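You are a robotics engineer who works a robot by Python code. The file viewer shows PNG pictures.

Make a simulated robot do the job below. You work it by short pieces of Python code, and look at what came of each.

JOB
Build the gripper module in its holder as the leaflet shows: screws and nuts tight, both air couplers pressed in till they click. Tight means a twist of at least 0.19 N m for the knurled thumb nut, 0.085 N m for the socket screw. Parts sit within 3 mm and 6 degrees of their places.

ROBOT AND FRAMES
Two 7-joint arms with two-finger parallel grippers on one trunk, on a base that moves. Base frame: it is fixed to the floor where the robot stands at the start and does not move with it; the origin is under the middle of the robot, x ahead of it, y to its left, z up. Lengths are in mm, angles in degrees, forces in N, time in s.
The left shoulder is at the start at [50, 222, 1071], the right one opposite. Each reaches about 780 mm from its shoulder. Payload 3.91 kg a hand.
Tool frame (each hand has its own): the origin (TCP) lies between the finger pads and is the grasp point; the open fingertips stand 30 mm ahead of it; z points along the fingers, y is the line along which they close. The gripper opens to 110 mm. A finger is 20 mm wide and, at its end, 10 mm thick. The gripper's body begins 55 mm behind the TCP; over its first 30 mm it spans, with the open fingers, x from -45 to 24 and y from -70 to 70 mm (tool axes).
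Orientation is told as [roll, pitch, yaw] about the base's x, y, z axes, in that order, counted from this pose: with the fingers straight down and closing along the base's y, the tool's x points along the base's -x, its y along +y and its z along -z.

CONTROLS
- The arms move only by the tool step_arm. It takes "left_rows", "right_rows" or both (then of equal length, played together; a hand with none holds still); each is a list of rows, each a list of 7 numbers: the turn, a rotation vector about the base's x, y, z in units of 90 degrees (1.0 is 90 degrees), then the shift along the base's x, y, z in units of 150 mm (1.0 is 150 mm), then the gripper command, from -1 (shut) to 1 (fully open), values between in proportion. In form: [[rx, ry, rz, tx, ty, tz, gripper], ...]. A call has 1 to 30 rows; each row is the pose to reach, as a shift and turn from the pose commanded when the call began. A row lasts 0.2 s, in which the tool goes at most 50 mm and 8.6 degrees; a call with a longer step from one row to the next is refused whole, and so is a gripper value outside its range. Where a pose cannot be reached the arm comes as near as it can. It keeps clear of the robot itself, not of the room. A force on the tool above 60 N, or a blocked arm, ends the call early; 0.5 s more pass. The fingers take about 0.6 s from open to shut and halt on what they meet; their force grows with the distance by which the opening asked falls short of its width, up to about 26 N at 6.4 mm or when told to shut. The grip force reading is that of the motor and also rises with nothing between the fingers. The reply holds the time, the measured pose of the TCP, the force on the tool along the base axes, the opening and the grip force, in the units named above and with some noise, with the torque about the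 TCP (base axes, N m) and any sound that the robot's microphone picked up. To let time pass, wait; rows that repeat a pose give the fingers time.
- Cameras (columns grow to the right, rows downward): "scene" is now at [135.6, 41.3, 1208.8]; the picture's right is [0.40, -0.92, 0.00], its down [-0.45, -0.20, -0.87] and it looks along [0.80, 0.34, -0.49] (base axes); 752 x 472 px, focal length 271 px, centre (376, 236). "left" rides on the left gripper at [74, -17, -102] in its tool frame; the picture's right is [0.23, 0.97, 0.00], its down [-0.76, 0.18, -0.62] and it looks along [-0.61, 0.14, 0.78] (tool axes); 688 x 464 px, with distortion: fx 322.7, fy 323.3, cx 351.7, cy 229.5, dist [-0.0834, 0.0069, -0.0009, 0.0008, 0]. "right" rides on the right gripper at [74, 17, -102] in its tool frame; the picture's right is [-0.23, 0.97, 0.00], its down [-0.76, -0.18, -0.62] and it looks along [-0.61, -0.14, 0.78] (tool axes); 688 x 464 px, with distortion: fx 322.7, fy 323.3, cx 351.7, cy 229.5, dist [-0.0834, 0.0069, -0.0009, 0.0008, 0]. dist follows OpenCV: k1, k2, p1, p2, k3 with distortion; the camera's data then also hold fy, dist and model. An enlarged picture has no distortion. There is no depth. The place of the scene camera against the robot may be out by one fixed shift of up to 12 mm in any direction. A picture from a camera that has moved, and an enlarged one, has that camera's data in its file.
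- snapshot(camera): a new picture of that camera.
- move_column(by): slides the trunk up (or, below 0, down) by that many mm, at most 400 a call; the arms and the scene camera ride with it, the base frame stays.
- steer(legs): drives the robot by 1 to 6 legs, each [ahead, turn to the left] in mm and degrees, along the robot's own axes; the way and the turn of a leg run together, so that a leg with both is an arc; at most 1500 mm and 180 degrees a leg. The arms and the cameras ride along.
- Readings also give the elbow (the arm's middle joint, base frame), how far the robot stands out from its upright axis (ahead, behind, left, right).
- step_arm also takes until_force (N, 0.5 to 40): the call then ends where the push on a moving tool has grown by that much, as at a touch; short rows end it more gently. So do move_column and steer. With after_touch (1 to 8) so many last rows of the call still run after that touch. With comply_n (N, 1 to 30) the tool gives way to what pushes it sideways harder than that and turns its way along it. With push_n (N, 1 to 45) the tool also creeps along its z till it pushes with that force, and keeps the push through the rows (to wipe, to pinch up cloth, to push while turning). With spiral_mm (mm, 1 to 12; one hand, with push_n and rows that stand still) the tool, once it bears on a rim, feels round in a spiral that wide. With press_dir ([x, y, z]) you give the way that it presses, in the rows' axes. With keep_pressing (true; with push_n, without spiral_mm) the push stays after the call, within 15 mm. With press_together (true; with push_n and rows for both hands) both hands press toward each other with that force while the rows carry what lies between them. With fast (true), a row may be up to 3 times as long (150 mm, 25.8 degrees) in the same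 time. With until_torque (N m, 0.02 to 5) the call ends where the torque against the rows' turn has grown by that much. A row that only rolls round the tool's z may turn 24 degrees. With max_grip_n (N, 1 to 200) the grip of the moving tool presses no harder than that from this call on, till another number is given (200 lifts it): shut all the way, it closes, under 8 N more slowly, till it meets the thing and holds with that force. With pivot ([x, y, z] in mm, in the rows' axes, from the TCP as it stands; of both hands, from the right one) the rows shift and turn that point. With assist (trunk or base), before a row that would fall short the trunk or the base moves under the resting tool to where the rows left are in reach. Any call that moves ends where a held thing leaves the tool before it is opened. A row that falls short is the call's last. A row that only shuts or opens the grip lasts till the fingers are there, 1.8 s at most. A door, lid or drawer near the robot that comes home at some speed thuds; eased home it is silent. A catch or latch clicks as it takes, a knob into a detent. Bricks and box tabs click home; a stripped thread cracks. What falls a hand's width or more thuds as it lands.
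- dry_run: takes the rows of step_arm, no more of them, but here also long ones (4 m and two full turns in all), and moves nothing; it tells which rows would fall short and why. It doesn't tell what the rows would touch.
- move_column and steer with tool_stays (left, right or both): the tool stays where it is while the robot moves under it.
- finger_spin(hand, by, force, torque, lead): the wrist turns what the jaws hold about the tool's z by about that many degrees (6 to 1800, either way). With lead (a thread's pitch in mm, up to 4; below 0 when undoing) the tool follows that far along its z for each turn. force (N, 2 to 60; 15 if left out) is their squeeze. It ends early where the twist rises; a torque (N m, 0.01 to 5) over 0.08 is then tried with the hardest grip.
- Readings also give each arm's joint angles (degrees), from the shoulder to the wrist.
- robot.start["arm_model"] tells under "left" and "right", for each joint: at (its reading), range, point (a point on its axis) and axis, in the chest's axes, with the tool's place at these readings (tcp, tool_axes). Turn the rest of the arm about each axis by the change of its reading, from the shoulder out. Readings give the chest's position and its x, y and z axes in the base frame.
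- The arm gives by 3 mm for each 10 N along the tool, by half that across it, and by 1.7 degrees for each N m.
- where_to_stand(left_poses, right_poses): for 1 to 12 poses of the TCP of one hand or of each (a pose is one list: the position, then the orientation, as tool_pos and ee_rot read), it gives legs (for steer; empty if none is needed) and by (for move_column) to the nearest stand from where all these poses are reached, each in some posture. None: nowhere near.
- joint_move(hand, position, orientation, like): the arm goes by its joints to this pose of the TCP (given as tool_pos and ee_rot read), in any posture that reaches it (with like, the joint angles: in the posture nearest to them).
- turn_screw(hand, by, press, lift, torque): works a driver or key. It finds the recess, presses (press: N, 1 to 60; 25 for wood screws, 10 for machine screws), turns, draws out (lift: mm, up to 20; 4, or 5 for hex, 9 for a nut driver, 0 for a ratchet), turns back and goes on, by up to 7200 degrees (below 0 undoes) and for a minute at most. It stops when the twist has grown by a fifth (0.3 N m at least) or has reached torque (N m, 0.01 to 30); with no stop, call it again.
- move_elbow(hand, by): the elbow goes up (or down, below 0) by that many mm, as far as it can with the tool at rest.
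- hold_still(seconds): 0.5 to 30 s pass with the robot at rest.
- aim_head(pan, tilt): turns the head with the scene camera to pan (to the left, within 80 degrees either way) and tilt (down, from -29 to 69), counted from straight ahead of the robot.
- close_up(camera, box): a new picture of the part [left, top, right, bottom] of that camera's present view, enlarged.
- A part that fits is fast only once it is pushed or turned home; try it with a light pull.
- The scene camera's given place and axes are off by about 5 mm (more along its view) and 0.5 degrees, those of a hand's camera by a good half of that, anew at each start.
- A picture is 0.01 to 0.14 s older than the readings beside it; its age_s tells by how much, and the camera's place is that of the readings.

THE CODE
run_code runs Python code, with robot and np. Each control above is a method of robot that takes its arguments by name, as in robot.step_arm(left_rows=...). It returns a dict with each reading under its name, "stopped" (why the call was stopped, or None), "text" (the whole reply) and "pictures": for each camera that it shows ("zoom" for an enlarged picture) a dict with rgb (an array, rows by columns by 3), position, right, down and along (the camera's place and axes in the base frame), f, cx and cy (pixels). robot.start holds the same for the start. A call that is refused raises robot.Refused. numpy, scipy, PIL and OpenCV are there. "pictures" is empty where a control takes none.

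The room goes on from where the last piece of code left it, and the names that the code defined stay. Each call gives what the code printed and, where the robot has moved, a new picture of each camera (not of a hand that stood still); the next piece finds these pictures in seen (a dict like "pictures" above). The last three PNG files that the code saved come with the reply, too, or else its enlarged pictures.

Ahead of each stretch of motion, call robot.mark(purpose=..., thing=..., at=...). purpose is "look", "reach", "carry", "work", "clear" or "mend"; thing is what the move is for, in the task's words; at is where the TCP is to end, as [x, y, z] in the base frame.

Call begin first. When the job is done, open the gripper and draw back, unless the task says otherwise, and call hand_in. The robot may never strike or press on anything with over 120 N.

Request:
begin()

```text
The code runs in /workdir/runs/start0.
t: 0.0
left_tool_pos: [278.0, 292.6, 1157.3]
left_ee_rot: [0.0, -0.1, -0.1]
left_force: [-0.5, 0.5, -0.1]
left_ft_torque: [0.0, 0.0, -0.02]
left_gripper_width: 110.2
left_grasp_force: 0.1
left_joint angles: [3.5, 126.9, 34.4, 110.9, -40.2, 104.7, -141.5]
left_elbow: [54.9, 452.7, 1259.6]
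right_tool_pos: [341.1, 23.6, 1133.2]
right_ee_rot: [0.0, 0.0, 0.0]
right_force: [0.3, -0.7, 0.2]
right_ft_torque: [0.01, 0.01, -0.02]
right_gripper_width: 109.9
right_grasp_force: 0.0
right_joint angles: [112.9, 5.7, -66.9, 85.6, -66.9, 115.2, -90.1]
right_elbow: [322.3, -234.7, 1192.7]
trunk travel left (down, up): [-313.0, 170.0]
robot x, y, heading: [-0.3, -0.2, -0.2]
stands out: [395.0, 293.0, 528.0, 297.0]
chest position: [0.2, -0.0, 1070.9]
chest axes: [[1.0, 0.0, 0.0], [0.0, 1.0, 0.0], [0.0, 0.0, 1.0]]
head pan, tilt: [23.4, 29.6]
at 0 s; pictures: scene, right, left
```

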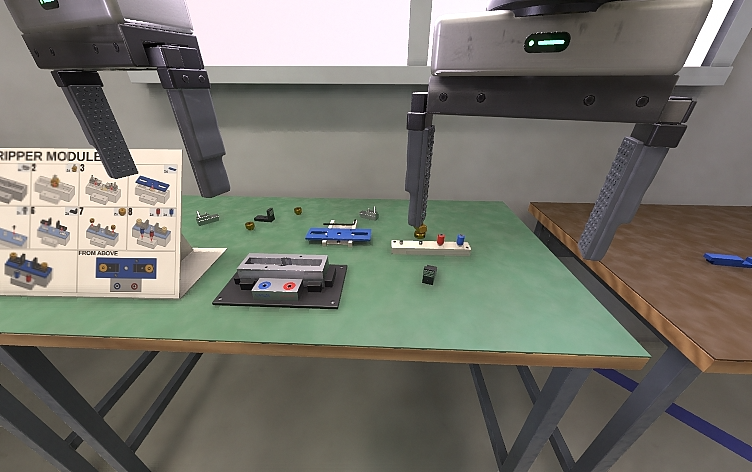

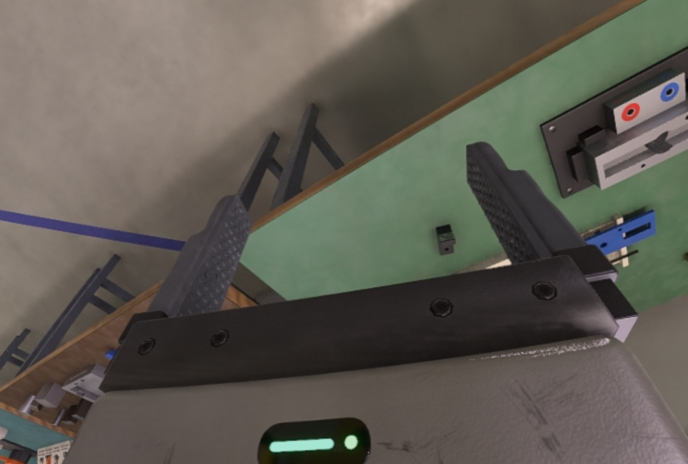

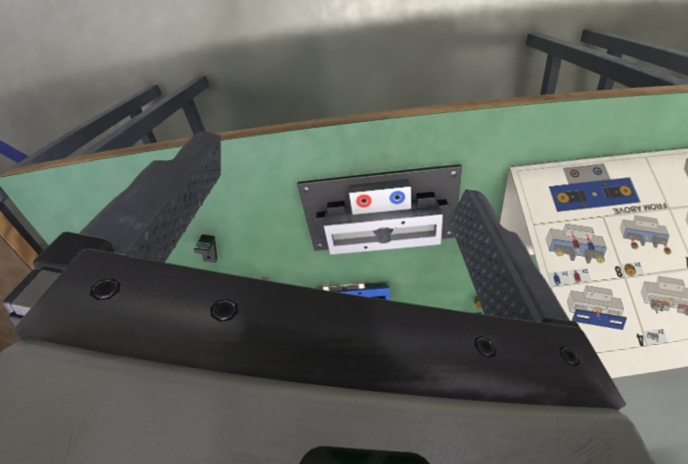

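```python
from PIL import Image
import json
print(robot.start.keys())
for k,v in robot.start['pictures'].items():
    print(k,{a:b for a,b in v.items() if a!='rgb'})
print(robot.start['arm_model'])
def cu(cam,box,name=None):
    r=robot.close_up(camera=cam,box=box)
    p=r['pictures']['zoom']
    if name: Image.fromarray(p['rgb']).save(name)
    return p
a=cu('scene',[0,140,200,305],'a.png')
print({k:v for k,v in a.items() if k!='rgb'},a['rgb'].shape)
b=cu('left',[490,140,688,380],'b.png')
c=cu('scene',[180,185,490,325],'c.png')
```

```text
dict_keys(['stopped', 'text', 't', 'left_tool_pos', 'left_ee_rot', 'left_force', 'left_ft_torque', 'left_gripper_width', 'left_grasp_force', 'left_joint angles', 'left_elbow', 'right_tool_pos', 'right_ee_rot', 'right_force', 'right_ft_torque', 'right_gripper_width', 'right_grasp_force', 'right_joint angles', 'right_elbow', 'trunk travel left (down, up)', 'robot x, y, heading', 'stands out', 'chest position', 'chest axes', 'head pan, tilt', 'pictures', 'arm_model'])
scene {'position': array([ 135.6,   41.3, 1208.8]), 'right': array([ 0.3967, -0.918 ,  0.    ]), 'down': array([-0.4537, -0.1961, -0.8693]), 'along': array([ 0.798 ,  0.3449, -0.4942]), 'f': 270.8, 'cx': 376.0, 'cy': 236.0, 'age_s': 0.106}
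right {'position': array([ 268.7,   39.5, 1235.7]), 'right': array([2.260e-01, 9.742e-01, 1.000e-04]), 'down': array([ 0.7627, -0.1771,  0.6221]), 'along': array([ 0.6061, -0.1405, -0.7829]), 'f': 322.7, 'cx': 351.7, 'cy': 229.5, 'fy': 323.3, 'dist': array([-0.0834,  0.0069, -0.0009,  0.0008,  0.    ]), 'model': 'radial', 'age_s': 0.094}
left {'position': array([ 203. ,  276.1, 1260.3]), 'right': array([-0.2275,  0.9738, -0.0022]), 'down': array([0.7604, 0.1791, 0.6243]), 'along': array([ 0.6083,  0.1403, -0.7812]), 'f': 322.7, 'cx': 351.7, 'cy': 229.5, 'fy': 323.3, 'dist': array([-0.0834,  0.0069, -0.0009,  0.0008,  0.    ]), 'model': 'radial', 'age_s': 0.104}
{'left': {'at': [3.53, 126.93, 34.37, 110.87, -40.18, 104.71, -141.5], 'range': [[-66.0, 170.0], [-23.0, 147.0], [-147.0, 147.0], [2.0, 144.0], [-164.0, 164.0], [-115.0, 115.0], [-172.0, 172.0]], 'point': [[50.0, 157.8, 0.0], [50.0, 222.2, 0.0], [46.7, 293.6, 53.5], [54.9, 453.3, 188.5], [129.7, 410.4, 226.7], [277.9, 292.6, 276.6], [278.0, 292.5, 221.6]], 'axis': [[0.0, -1.0, 0.0], [0.9981, 0.0, 0.0615], [0.037, -0.7993, -0.5998], [0.604, 0.496, -0.6238], [-0.7571, 0.6017, -0.2545], [0.6222, 0.7829, 0.0001], [-0.0006, 0.0003, 1.0]], 'slides': [False, False, False, False, False, False, False], 'tcp': [278.0, 292.5, 86.6], 'tool_axes': [[-1.0, -0.0004, -0.0006], [-0.0004, 1.0, -0.0003], [0.0006, -0.0003, -1.0]]}, 'right': {'at': [112.87, 5.73, -66.92, 85.64, -66.88, 115.16, -90.15], 'range': [[-66.0, 170.0], [-23.0, 147.0], [-147.0, 147.0], [2.0, 144.0], [-164.0, 164.0], [-115.0, 115.0], [-172.0, 172.0]], 'point': [[50.0, -157.8, 0.0], [50.0, -222.2, 0.0], [131.9, -231.2, 34.5], [321.5, -233.7, 123.0], [340.1, -153.6, 169.3], [340.5, 23.6, 252.5], [340.5, 23.6, 197.5]], 'axis': [[0.0, -1.0, 0.0], [0.3886, 0.0, -0.9214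], [0.9168, -0.0999, 0.3867], [-0.3936, -0.39, 0.8325], [0.0022, 0.9052, 0.4251], [-1.0, 0.0025, -0.0001], [0.0001, -0.0001, -1.0]], 'slides': [False, False, False, False, False, False, False], 'tcp': [340.5, 23.6, 62.5], 'tool_axes': [[-1.0, -0.0001, -0.0001], [-0.0001, 1.0, -0.0001], [0.0001, -0.0001, -1.0]]}}
{'position': array([ 135.6,   41.3, 1208.8]), 'right': array([ 0.3967, -0.918 ,  0.    ]), 'down': array([-0.4537, -0.1961, -0.8693]), 'along': array([ 0.798 ,  0.3449, -0.4942]), 'f': 774.6, 'cx': 1075.6, 'cy': 274.6, 'age_s': 0.106} (472, 752, 3)
at 0 s; pictures: a.png, b.png, c.png
```

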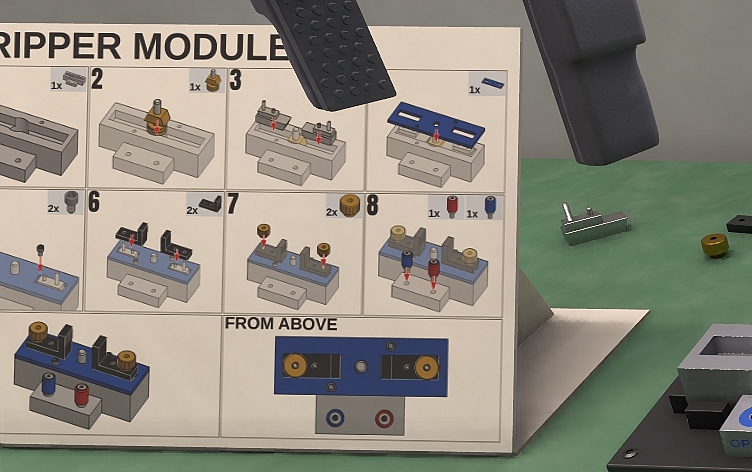

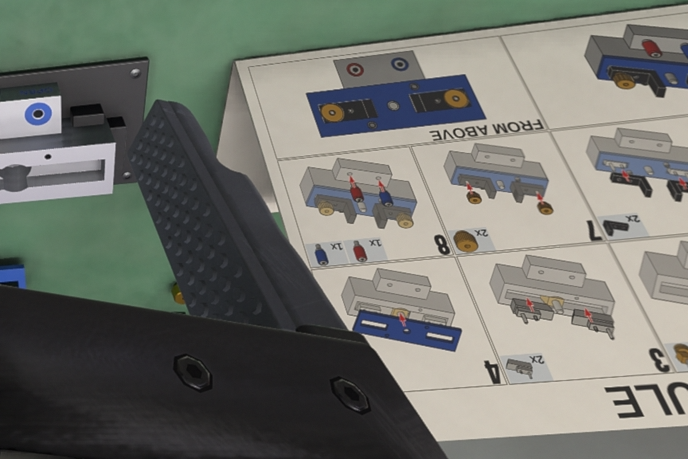

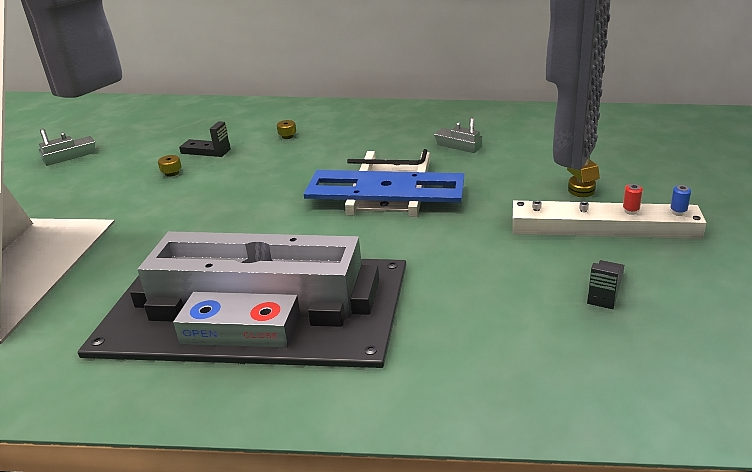

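```python
a=cu('scene',[0,160,95,225],'a.png')
b=cu('scene',[75,160,185,215],'b.png')
c=cu('scene',[75,205,185,295],'c.png')
```

```text
at 0 s; pictures: a.png, b.png, c.png
```

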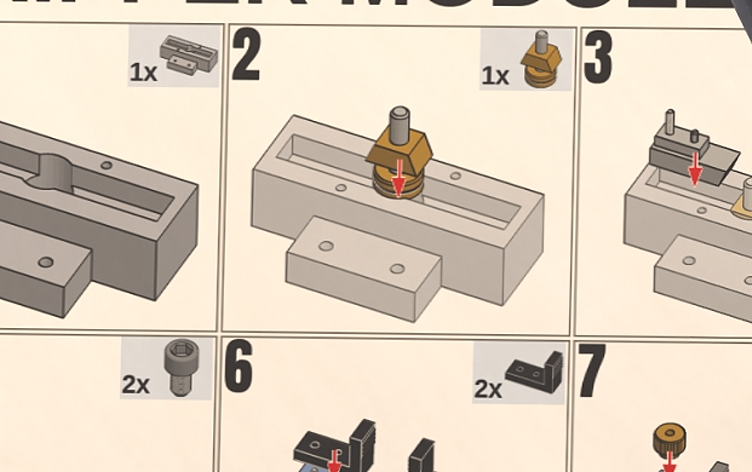

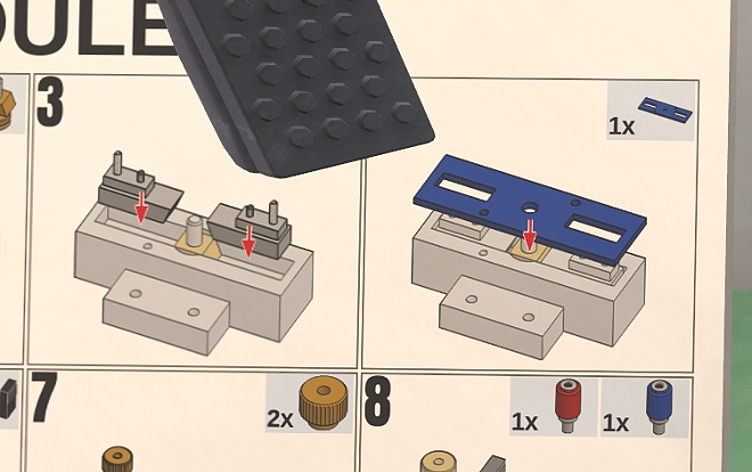

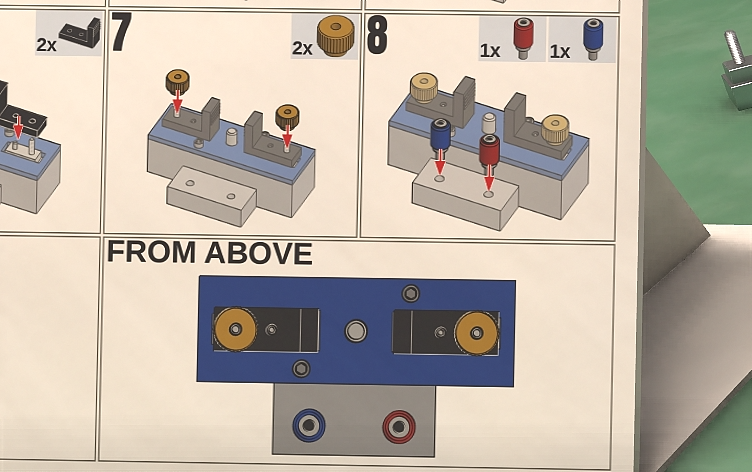

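```python
a=cu('scene',[0,205,95,290],'a.png')
b=cu('scene',[295,200,385,255],'b.png')
c=cu('scene',[380,215,480,290],'c.png')
```

```text
at 0 s; pictures: a.png, b.png, c.png
```

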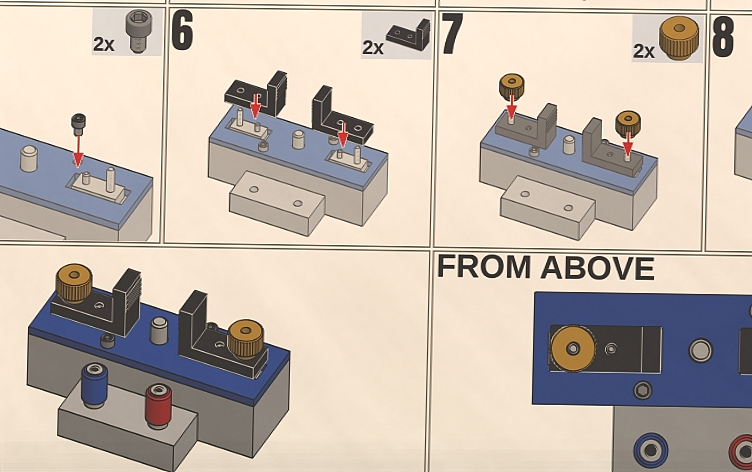

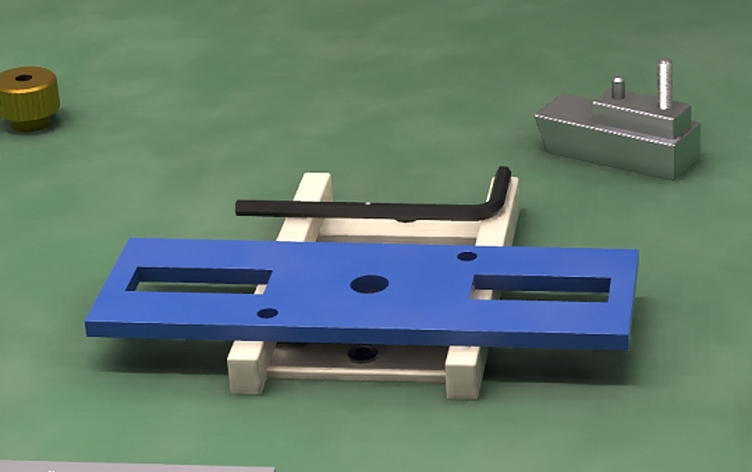

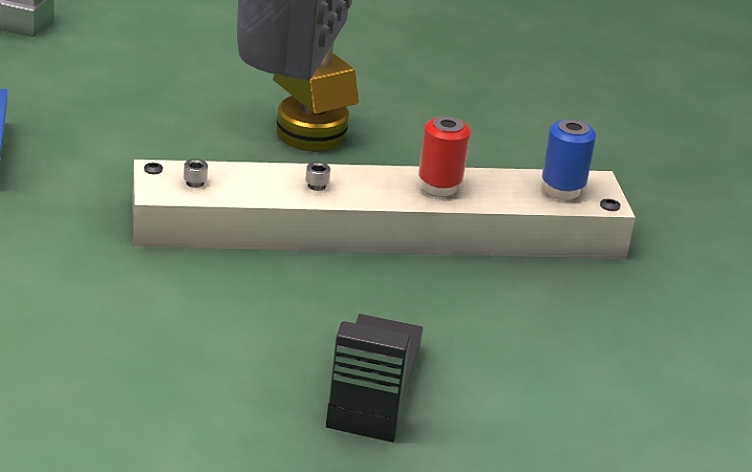

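```python
a=cu('scene',[205,235,355,315],'a.png')
b=cu('scene',[190,190,310,245],'b.png')
c=cu('left',[290,155,470,275],'c.png')
```

```text
at 0 s; pictures: a.png, b.png, c.png
```

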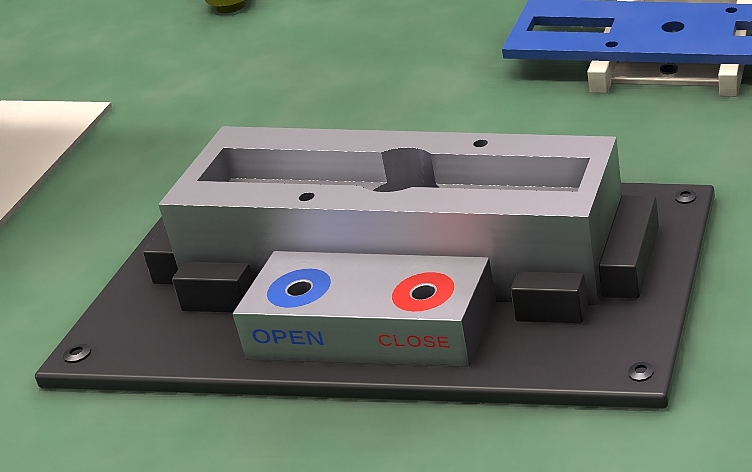

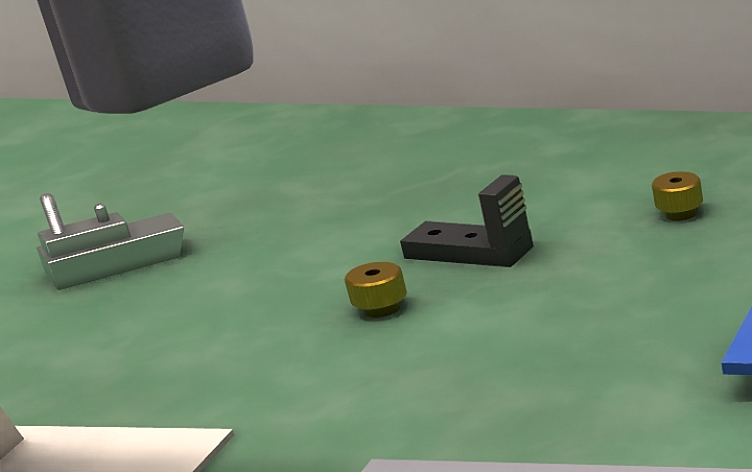

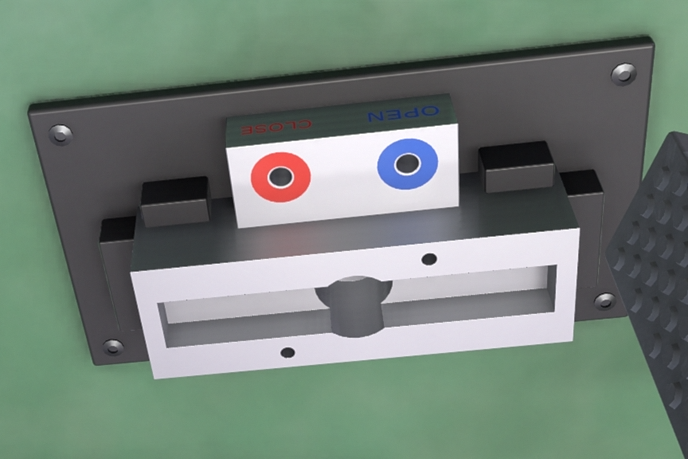

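```python
import cv2, pickle
from scipy.spatial.transform import Rotation as Rot
from scipy.optimize import least_squares
np.set_printoptions(precision=2,suppress=True,linewidth=160)
def camR(p):
    M=np.array([p['right'],p['down'],p['along']]).T
    U,_,Vt=np.linalg.svd(M); return U@Vt
def ray(p,uv):
    fy=p.get('fy',p['f'])
    if 'dist' in p and p['dist'] is not None:
        K=np.array([[p['f'],0,p['cx']],[0,fy,p['cy']],[0,0,1]])
        x,y=cv2.undistortPoints(np.array([[uv]],float),K,np.array(p['dist'],float))[0,0]
    else:
        x=(uv[0]-p['cx'])/p['f'];y=(uv[1]-p['cy'])/fy
    d=camR(p)@np.array([x,y,1.]); return np.array(p['position'],float),d/np.linalg.norm(d)
def proj(p,X):
    X=np.atleast_2d(np.array(X,float))
    q=(X-np.array(p['position']))@camR(p)
    fy=p.get('fy',p['f'])
    K=np.array([[p['f'],0,p['cx']],[0,fy,p['cy']],[0,0,1]])
    D=np.array(p['dist'],float) if p.get('dist') is not None else np.zeros(5)
    return cv2.projectPoints(q,np.zeros(3),np.zeros(3),K,D)[0][:,0,:]
def onz(p,uv,z):
    o,d=ray(p,uv); return o+d*(z-o[2])/d[2]
def tri(*obs):
    A=np.zeros((3,3));b=np.zeros(3);rs=[]
    for p,uv in obs:
        o,d=ray(p,uv);M=np.eye(3)-np.outer(d,d);A+=M;b+=M@o;rs.append((o,M))
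    X=np.linalg.solve(A,b)
    return X,[round(float(np.linalg.norm(M@(X-o))),2) for o,M in rs]
S_h=a;S_l=b;L_h=c
R_h=cu('right',[530,50,688,210],'a.png')
print({k:v for k,v in L_h.items() if k!='rgb'})
for n,s,l in [('blue',(299,288),(408,163)),('red',(423,292),(281,177)),('h1',(307,197),(429,259)),('h2',(480,143),(287.5,352.5)),('c_fl',(160,205),(579,228)),('c_fr',(590,217),(131,271)),('c_br',(616,137),(154,379)),('c_bl',(221,127),(573,341)),('sc_fl',(77,353),(624,74)),('sc_fr',(640,371),(60,134)),('sc_br',(685,196),(113,347))]:
    print(n,*tri((S_h,s),(L_h,l)))
R_p=cu('right',[570,195,688,285],'b.png')
R_j=cu('right',[400,205,520,290],'c.png')
```

```text
{'position': array([ 203. ,  276.1, 1260.3]), 'right': array([-0.23,  0.97, -0.  ]), 'down': array([0.76, 0.18, 0.62]), 'along': array([ 0.61,  0.14, -0.78]), 'f': 1218.3, 'cx': 234.6, 'cy': 284.7, 'age_s': 0.104}
blue [427.73 397.37 871.05] [5.31, 5.31]
red [444.75 352.37 871.1 ] [5.29, 5.29]
h1 [453.59 411.73 892.89] [5.54, 5.54]
h2 [509.94 371.21 894.74] [5.42, 5.42]
c_fl [427.67 461.64 891.87] [5.72, 5.72]
c_fr [487.1  303.28 891.64] [4.57, 4.57]
c_br [536.77 322.11 894.36] [5.33, 5.33]
c_bl [477.53 479.91 894.37] [6.24, 6.24]
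sc_fl [384.2  471.93 847.72] [5.87, 5.87]
sc_fr [459.26 267.39 849.59] [4.85, 4.85]
sc_br [561.44 305.97 851.9 ] [5.31, 5.31]
at 0 s; pictures: a.png, b.png, c.png
```

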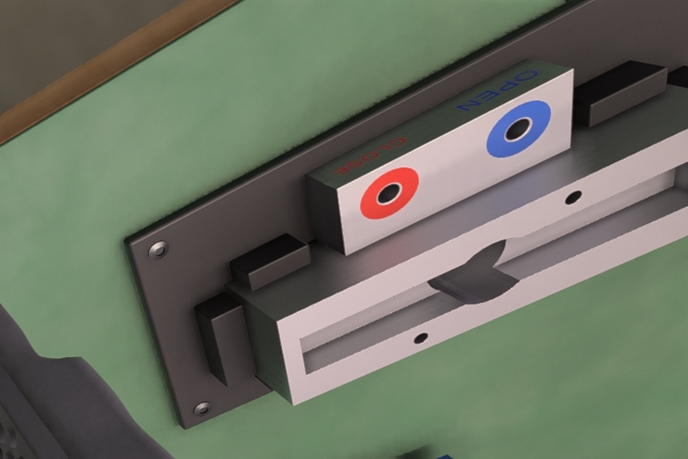

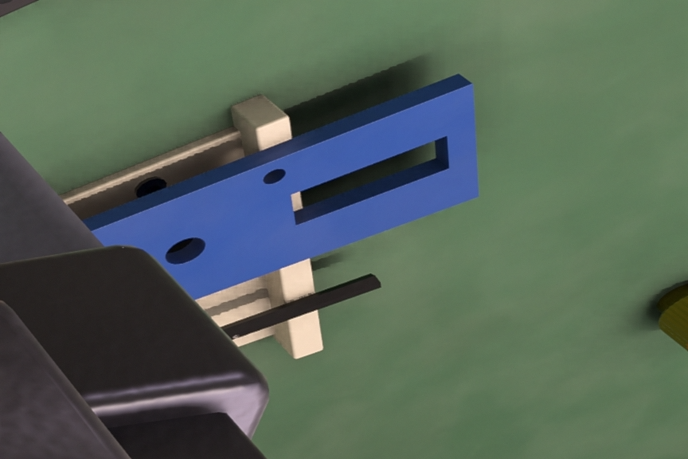

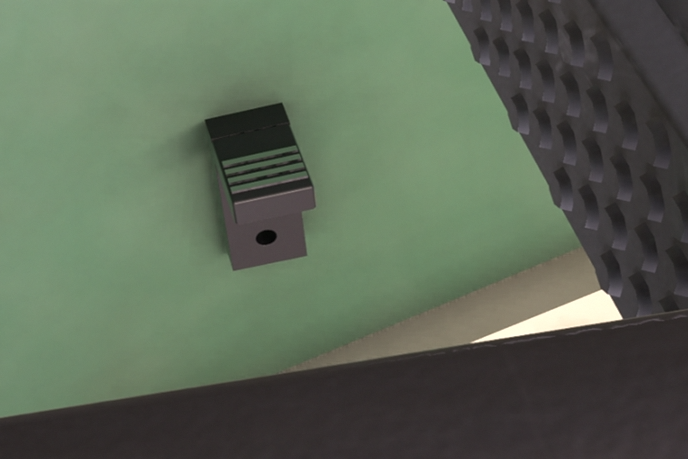

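```python
obs0={'blue':((299,288),(408,163),(518,128.5)),'red':((423,292),(281,177),(389,193)),'h1':((307,197),(429,259),(573.5,197.5)),'h2':((480,143),(287.5,352.5),(420.5,338.5)),'c_fr':((590,217),(131,271),(277,321)),'c_br':((616,137),(154,379),(294,405)),'sc_fr':((640,371),(60,134),(158,250)),'sc_br':((685,196),(113,347),(202,409))}
P={}
for n,(s,l,r) in obs0.items():
    X,e=tri((L_h,l),(R_h,r));P[n]=X
    print(n,X,e,*tri((S_h,s),(R_h,r)))
def res(x):
    q=dict(S_h);q['position']=S_h['position']+x
    return np.concatenate([(proj(q,P[n])[0]-obs0[n][0]) for n in P]+[x/10])
o=least_squares(res,np.zeros(3));print(o.x,o.fun)
dS=o.x
S0=dict(robot.start['pictures']['scene']);S0['position']=S0['position']+dS
for n,uv,z in [('sliderL',(207,219),850),('nut1',(250,227),850),('jaw1',(264,218),850),('nut2',(298,212),850),('sliderR',(369,215),850),('plate',(338,234),860),('piston',(420,235),850),('screw1',(402,241),865),('screw2',(421,241),865),('red',(441,241),870),('blue',(461,241),870),('jaw2',(429,277),850),('tableFR',(650,357),840),('tableFL',(0,333),840),('tableBR',(505,202),840),('leafR',(179,298),840),('leafBR',(227,248),840)]:
    print(n,onz(S0,uv,z))
```

```text
blue [446.64 403.43 848.09] [0.51, 0.51] [455.88 432.04 827.61] [7.31, 7.31]
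red [463.87 355.3  849.64] [0.45, 0.45] [474.97 382.08 827.65] [7.22, 7.22]
h1 [474.27 418.76 871.01] [0.88, 0.88] [486.36 450.53 849.38] [7.16, 7.16]
h2 [533.77 375.6  873.23] [1.11, 1.11] [550.41 405.5  850.54] [7.39, 7.39]
c_fr [506.48 303.28 873.48] [0.33, 0.33] [520.28 325.84 853.21] [6.62, 6.62]
c_br [559.32 322.93 875.77] [1.26, 1.26] [577.5  348.56 852.96] [6.93, 6.93]
sc_fr [478.17 265.4  829.04] [0.28, 0.28] [490.86 286.73 805.47] [7.21, 7.21]
sc_br [585.61 305.88 831.04] [0.97, 0.97] [604.88 330.12 806.22] [7.28, 7.28]
[  9.62 -12.83  -3.05] [ 0.47  2.48  0.29  0.82  0.84  0.79  1.43 -0.28 -2.94 -0.21 -0.55 -2.38  0.02  0.19  0.67 -1.87  0.96 -1.28 -0.3 ]
sliderL [613.63 781.01 850.  ]
nut1 [625.69 623.62 850.  ]
jaw1 [686.51 629.65 850.  ]
nut2 [762.54 562.83 850.  ]
sliderR [831.12 348.37 850.  ]
plate [673.74 365.23 860.  ]
piston [771.29 170.8  850.  ]
screw1 [697.93 197.49 865.  ]
screw2 [716.52 154.49 865.  ]
red [727.41 108.03 870.  ]
blue [746.69  63.42 870.  ]
jaw2 [603.91 105.51 850.  ]
tableFR [ 558.21 -249.79  840.  ]
tableFL [183.66 731.79 840.  ]
tableBR [1136.74  -35.91  840.  ]
leafR [359.17 539.03 840.  ]
leafBR [529.41 606.01 840.  ]
at 0 s; pictures: none, as the robot has not moved
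```

```python
S0_plate=cu('scene',[295,200,385,255]);S0_rack=cu('scene',[380,215,480,290])
robot.mark(purpose='look',thing='leaflet and the room before the table',at=[278,293,1157])
r=robot.aim_head(pan=45,tilt=52)
print(r['text'])
S1=robot.snapshot(camera='scene')['pictures']['scene']
print({k:v for k,v in S1.items() if k!='rgb'})
```

```text
t: 1.3
left_tool_pos: [278.0, 292.6, 1157.3]
left_ee_rot: [0.0, -0.1, -0.1]
left_force: [0.3, 0.3, -0.5]
left_ft_torque: [-0.02, -0.02, -0.01]
left_gripper_width: 110.2
left_grasp_force: 0.0
left_joint angles: [3.5, 126.9, 34.4, 110.9, -40.2, 104.7, -141.5]
left_elbow: [54.9, 452.7, 1259.6]
right_tool_pos: [341.1, 23.6, 1133.2]
right_ee_rot: [0.0, 0.0, 0.0]
right_force: [-0.5, -0.4, -0.2]
right_ft_torque: [0.03, -0.03, 0.01]
right_gripper_width: 109.9
right_grasp_force: 0.0
right_joint angles: [112.9, 5.7, -66.9, 85.6, -66.9, 115.2, -90.1]
right_elbow: [322.3, -234.7, 1192.7]
trunk travel left (down, up): [-313.0, 170.0]
robot x, y, heading: [-0.3, -0.2, -0.2]
stands out: [395.0, 293.0, 528.0, 297.0]
chest position: [0.2, -0.0, 1070.9]
chest axes: [[1.0, 0.0, 0.0], [0.0, 1.0, 0.0], [0.0, 0.0, 1.0]]
head pan, tilt: [45.0, 52.1]
{'position': array([  99.8,   59.9, 1171.3]), 'right': array([ 0.71, -0.71,  0.  ]), 'down': array([-0.56, -0.56, -0.61]), 'along': array([ 0.43,  0.43, -0.79]), 'f': 270.8, 'cx': 376.0, 'cy': 236.0, 'age_s': 0.104}
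at 1 s; pictures: scene, 017_zoom.png, 018_zoom.png
```

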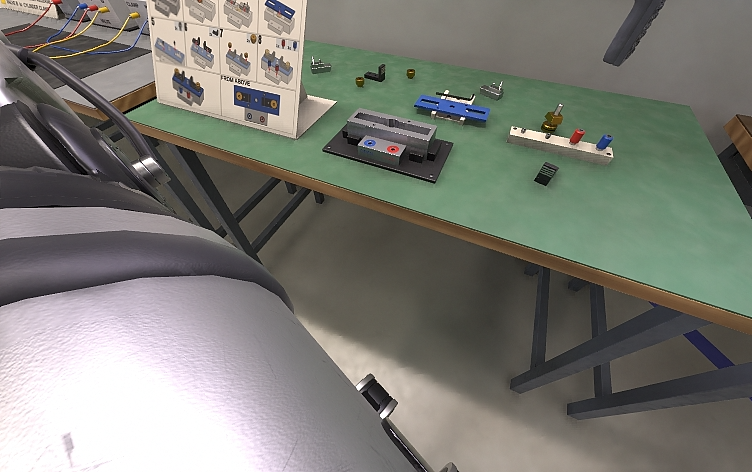

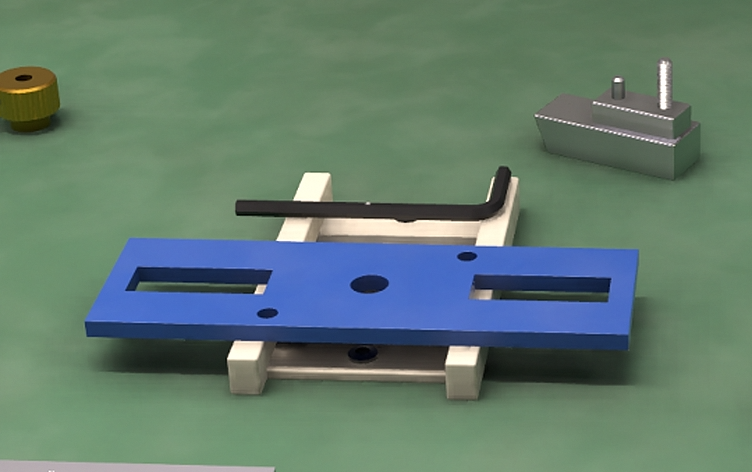

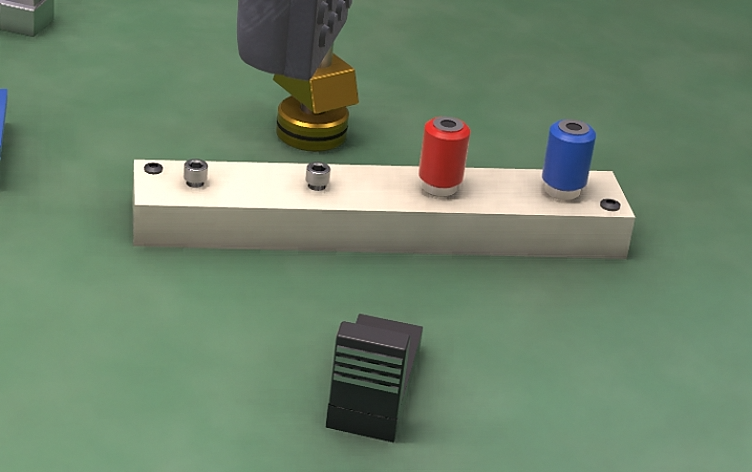

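```python
a=cu('scene',[135,0,245,80],'a.png')
S1_r=cu('scene',[500,95,620,190],'b.png')
c=cu('scene',[330,350,500,472],'c.png')
S1c=dict(S1);S1c['position']=S1['position']+dS
TH=np.radians(20.5)
Ru=np.array([[np.cos(TH),-np.sin(TH),0],[np.sin(TH),np.cos(TH),0],[0,0,1]])
for n,uv,z in [('edge1',(130,120),825),('edge2',(400,202),825),('edge3',(750,312),825),('foot1',(515,392),0),('foot2',(572,418),0),('foot3',(320,203),0),('leafFR',(296,139),825),('leafFL',(158,102),825),('leafBR',(337,101),825),('base',(375,395),100),('base',(375,395),300)]:
    X=onz(S1c,uv,z);print(n,X,X@Ru)
# leaflet top
o,d=ray(S0,(181,150))
for t in (600,650,700,750): print((o+d*t)@Ru)
```

```text
edge1 [129.96 906.95 825.  ] [439.35 804.01 825.  ]
edge2 [383.2  260.32 825.  ] [450.1  109.64 825.  ]
edge3 [ 557.49 -202.37  825.  ] [ 451.31 -384.79  825.  ]
foot1 [ 596.42 -208.01    0.  ] [ 485.8  -403.71    0.  ]
foot2 [ 665.11 -392.21    0.  ] [ 485.63 -600.3     0.  ]
foot3 [ 693.02 1109.15    0.  ] [1037.57  796.2     0.  ]
leafFR [366.48 556.31 825.  ] [538.1  392.74 825.  ]
leafFL [209.76 953.95 825.  ] [530.56 820.07 825.  ]
leafBR [544.4  626.91 825.  ] [729.47 396.56 825.  ]
base [206.72 149.19 100.  ] [245.87  67.35 100.  ]
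base [188.5  130.07 300.  ] [222.11  55.82 300.  ]
[ 612.26  339.15 1102.89]
[ 651.12  369.43 1094.32]
[ 689.97  399.71 1085.75]
[ 728.83  429.99 1077.17]
at 1 s; pictures: a.png, b.png, c.png
```

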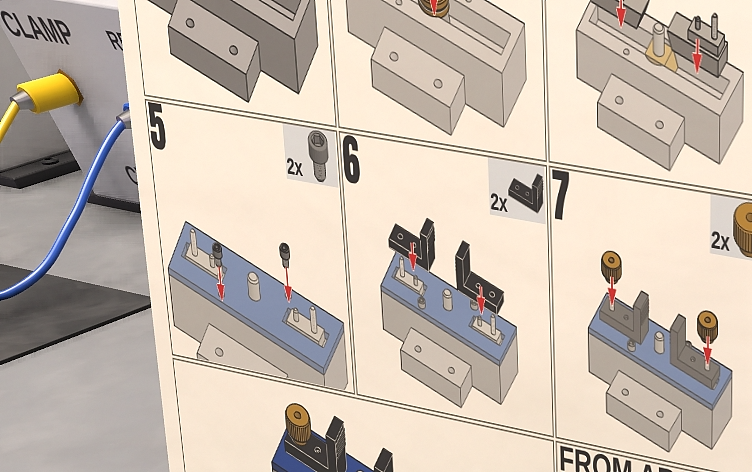

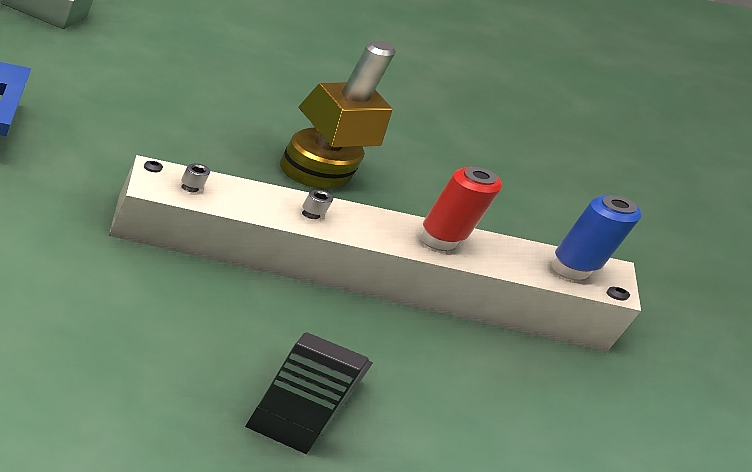

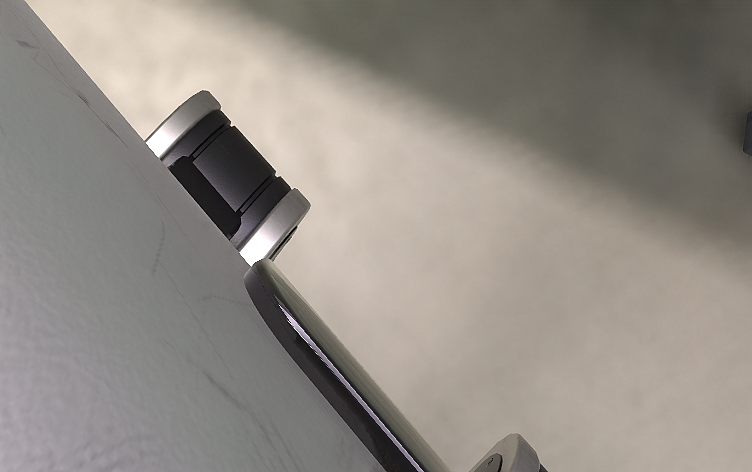

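```python
S1_h=cu('scene',[315,95,460,190]);S1_l=cu('scene',[305,35,425,110]);S1_p=cu('scene',[405,70,515,135])
def short(r,h=None):
    s='t=%.1f stopped=%s'%(r['t'],r['stopped'])
    for k in (['left','right'] if h is None else [h]):
        s+='\n %s pos %s rot %s F %s T %s w %s gf %s\n   q %s elbow %s'%(k,r[k+'_tool_pos'],r[k+'_ee_rot'],r[k+'_force'],r[k+'_ft_torque'],r[k+'_gripper_width'],r[k+'_grasp_force'],r[k+'_joint angles'],r[k+'_elbow'])
    print(s)
robot.mark(purpose='reach',thing='work place at the table, before the holder',at=[450,455,1133])
r=robot.steer(legs=[[0,52],[300,-11.5]])
print(r['text'])
r=robot.aim_head(pan=-22,tilt=42)
print(r['text'])
last=r
Image.new('RGB',(8,8)).save('a.png')
```

```text
t: 5.8
left_tool_pos: [238.5, 612.7, 1158.3]
left_ee_rot: [0.0, 0.0, 39.3]
left_force: [0.0, -0.1, -0.3]
left_ft_torque: [0.02, 0.05, -0.02]
left_gripper_width: 110.2
left_grasp_force: 0.1
left_joint angles: [3.6, 126.9, 34.4, 110.9, -40.2, 104.8, -141.5]
left_elbow: [-36.1, 597.4, 1259.4]
right_tool_pos: [458.5, 444.6, 1133.1]
right_ee_rot: [0.0, 0.0, 39.3]
right_force: [-0.7, 1.0, -0.5]
right_ft_torque: [-0.04, -0.02, -0.02]
right_gripper_width: 109.9
right_grasp_force: 0.1
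right_joint angles: [112.9, 5.7, -66.9, 85.6, -66.9, 115.2, -90.1]
right_elbow: [607.1, 236.3, 1195.8]
trunk travel left (down, up): [-313.0, 170.0]
robot x, y, heading: [206.1, 212.6, 39.0]
stands out: [395.0, 293.0, 528.0, 297.0]
chest position: [208.7, 210.2, 1071.9]
chest axes: [[0.7742, 0.633, -0.0003], [-0.633, 0.7742, -0.0001], [0.0002, 0.0002, 1.0]]
head pan, tilt: [45.0, 52.1]
t: 7.6
left_tool_pos: [239.0, 612.9, 1158.4]
left_ee_rot: [0.0, 0.0, 39.3]
left_force: [-0.3, 0.6, -0.9]
left_ft_torque: [-0.01, 0.01, 0.0]
left_gripper_width: 110.2
left_grasp_force: 0.0
left_joint angles: [3.5, 126.9, 34.4, 110.9, -40.2, 104.8, -141.5]
left_elbow: [-34.7, 599.3, 1260.5]
right_tool_pos: [458.8, 444.8, 1133.3]
right_ee_rot: [0.0, 0.0, 39.3]
right_force: [0.0, 0.2, 1.1]
right_ft_torque: [-0.02, 0.01, 0.0]
right_gripper_width: 109.9
right_grasp_force: 0.1
right_joint angles: [112.9, 5.7, -66.9, 85.6, -66.9, 115.2, -90.1]
right_elbow: [607.1, 236.3, 1195.8]
trunk travel left (down, up): [-313.0, 170.0]
robot x, y, heading: [206.6, 212.9, 39.0]
stands out: [395.0, 293.0, 528.0, 297.0]
chest position: [209.0, 210.4, 1071.9]
chest axes: [[0.7743, 0.6329, 0.0], [-0.6329, 0.7743, 0.0], [0.0, 0.0, 1.0]]
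head pan, tilt: [-21.9, 42.0]
at 8 s; pictures: scene, right, left, a.png
```

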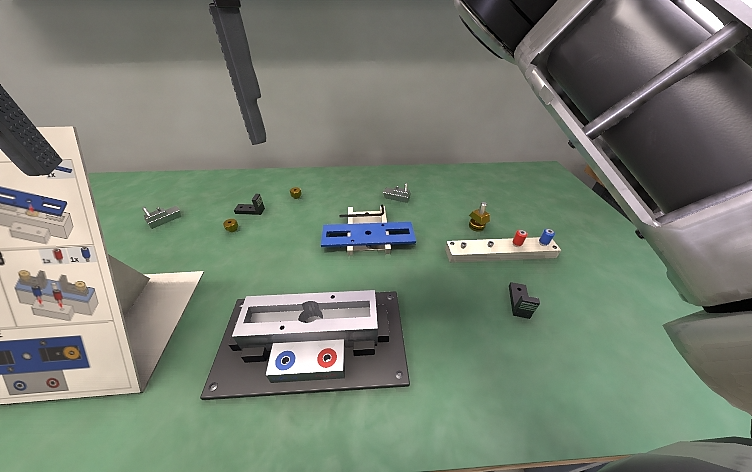

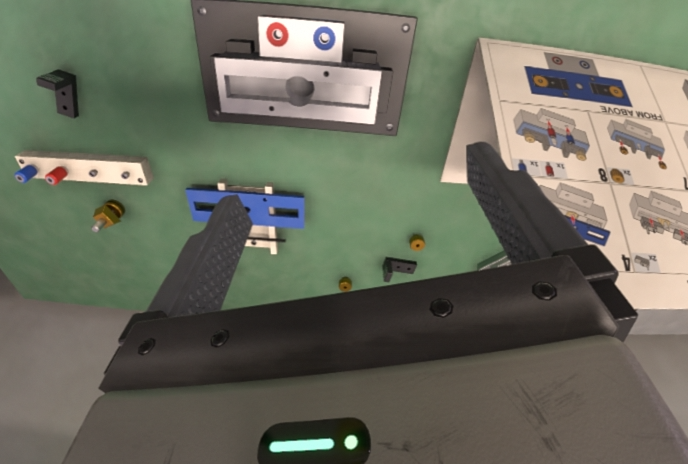

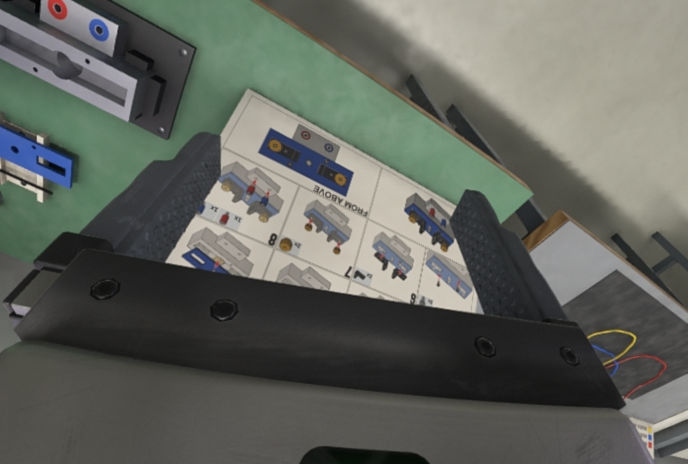

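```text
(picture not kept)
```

```python
r=robot.close_up(camera='scene',box=[195,275,415,410]);print(r.keys());print(r['text'])
def cu(cam,box,name=None):
    r=robot.close_up(camera=cam,box=[float(x) for x in box])
    p=dict(r['pictures']['zoom']);p['cam']=cam
    p['read']={k:v for k,v in r.items() if k not in('pictures','text')}
    if name: Image.fromarray(p['rgb']).save(name)
    return p
S2_h=cu('scene',[195,275,415,410],'a.png')
R2_h=cu('right',[185,0,425,150],'b.png')
L2_h=cu('left',[0,0,210,145],'c.png')
S2=seen['scene'];R2=seen['right'];L2=seen['left']
```

```text
dict_keys(['stopped', 'text', '3.42 times; it has an f, cx and cy of its own', 'pictures'])
3.42 times; it has an f, cx and cy of its own
at 8 s; pictures: a.png, b.png, c.png
```

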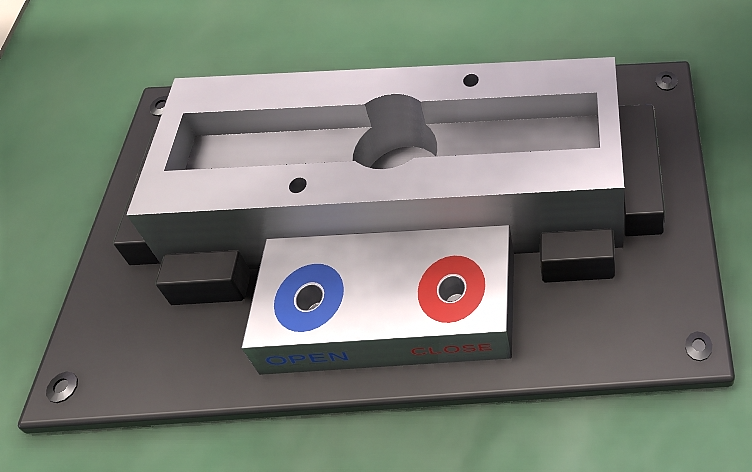

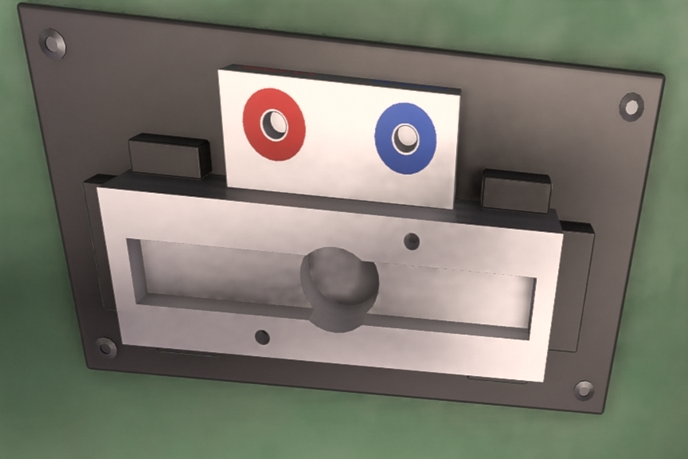

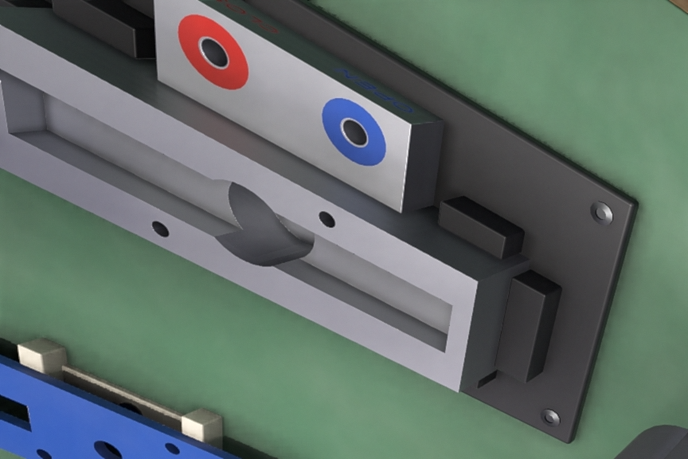

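```python
S2_r=cu('scene',[440,192,566,271],'a.png')
R2_r=cu('right',[8,140,160,240],'b.png')
L2_leaf=cu('left',[250,115,365,200],'c.png')
```

```text
at 8 s; pictures: a.png, b.png, c.png
```

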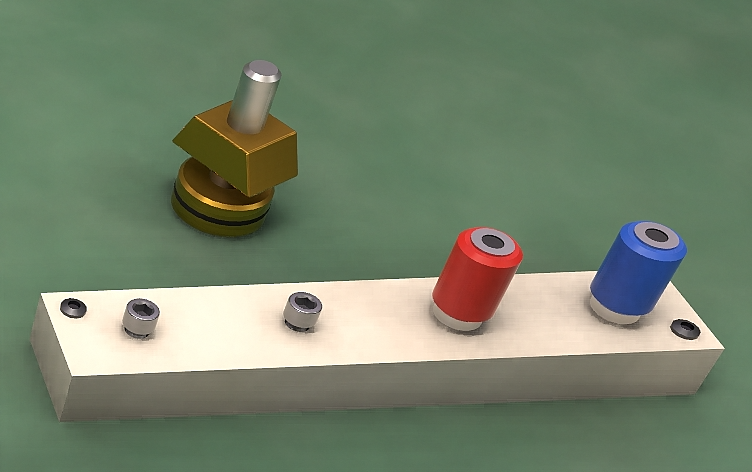

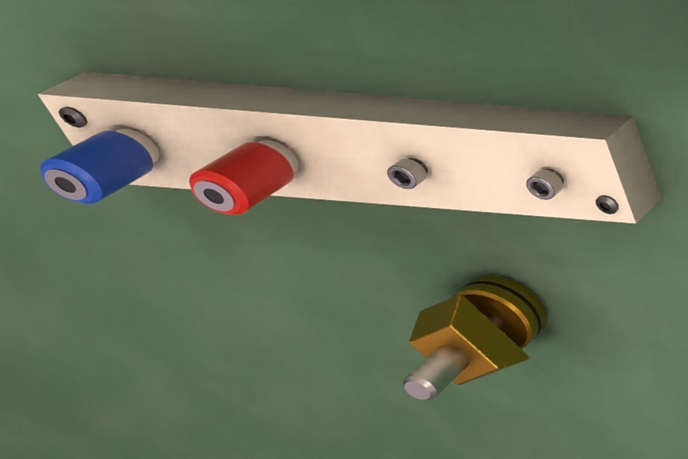

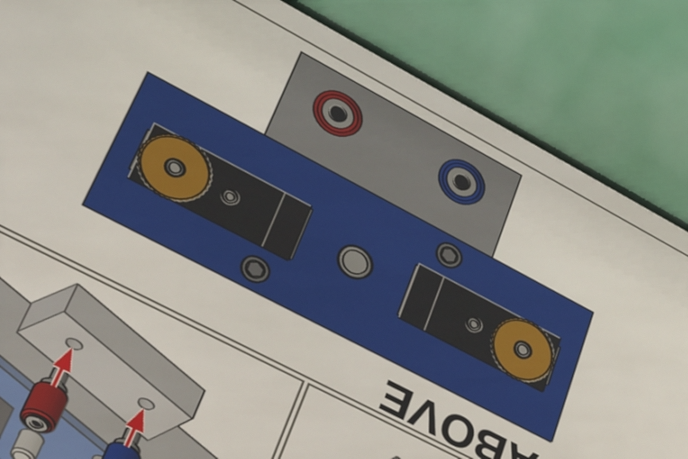

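```python
S2_l=cu('scene',[135,160,310,260],'a.png')
R2_l=cu('right',[325,205,505,310],'b.png')
S2_p=cu('scene',[305,178,431,257],'c.png')
```

```text
at 8 s; pictures: a.png, b.png, c.png
```

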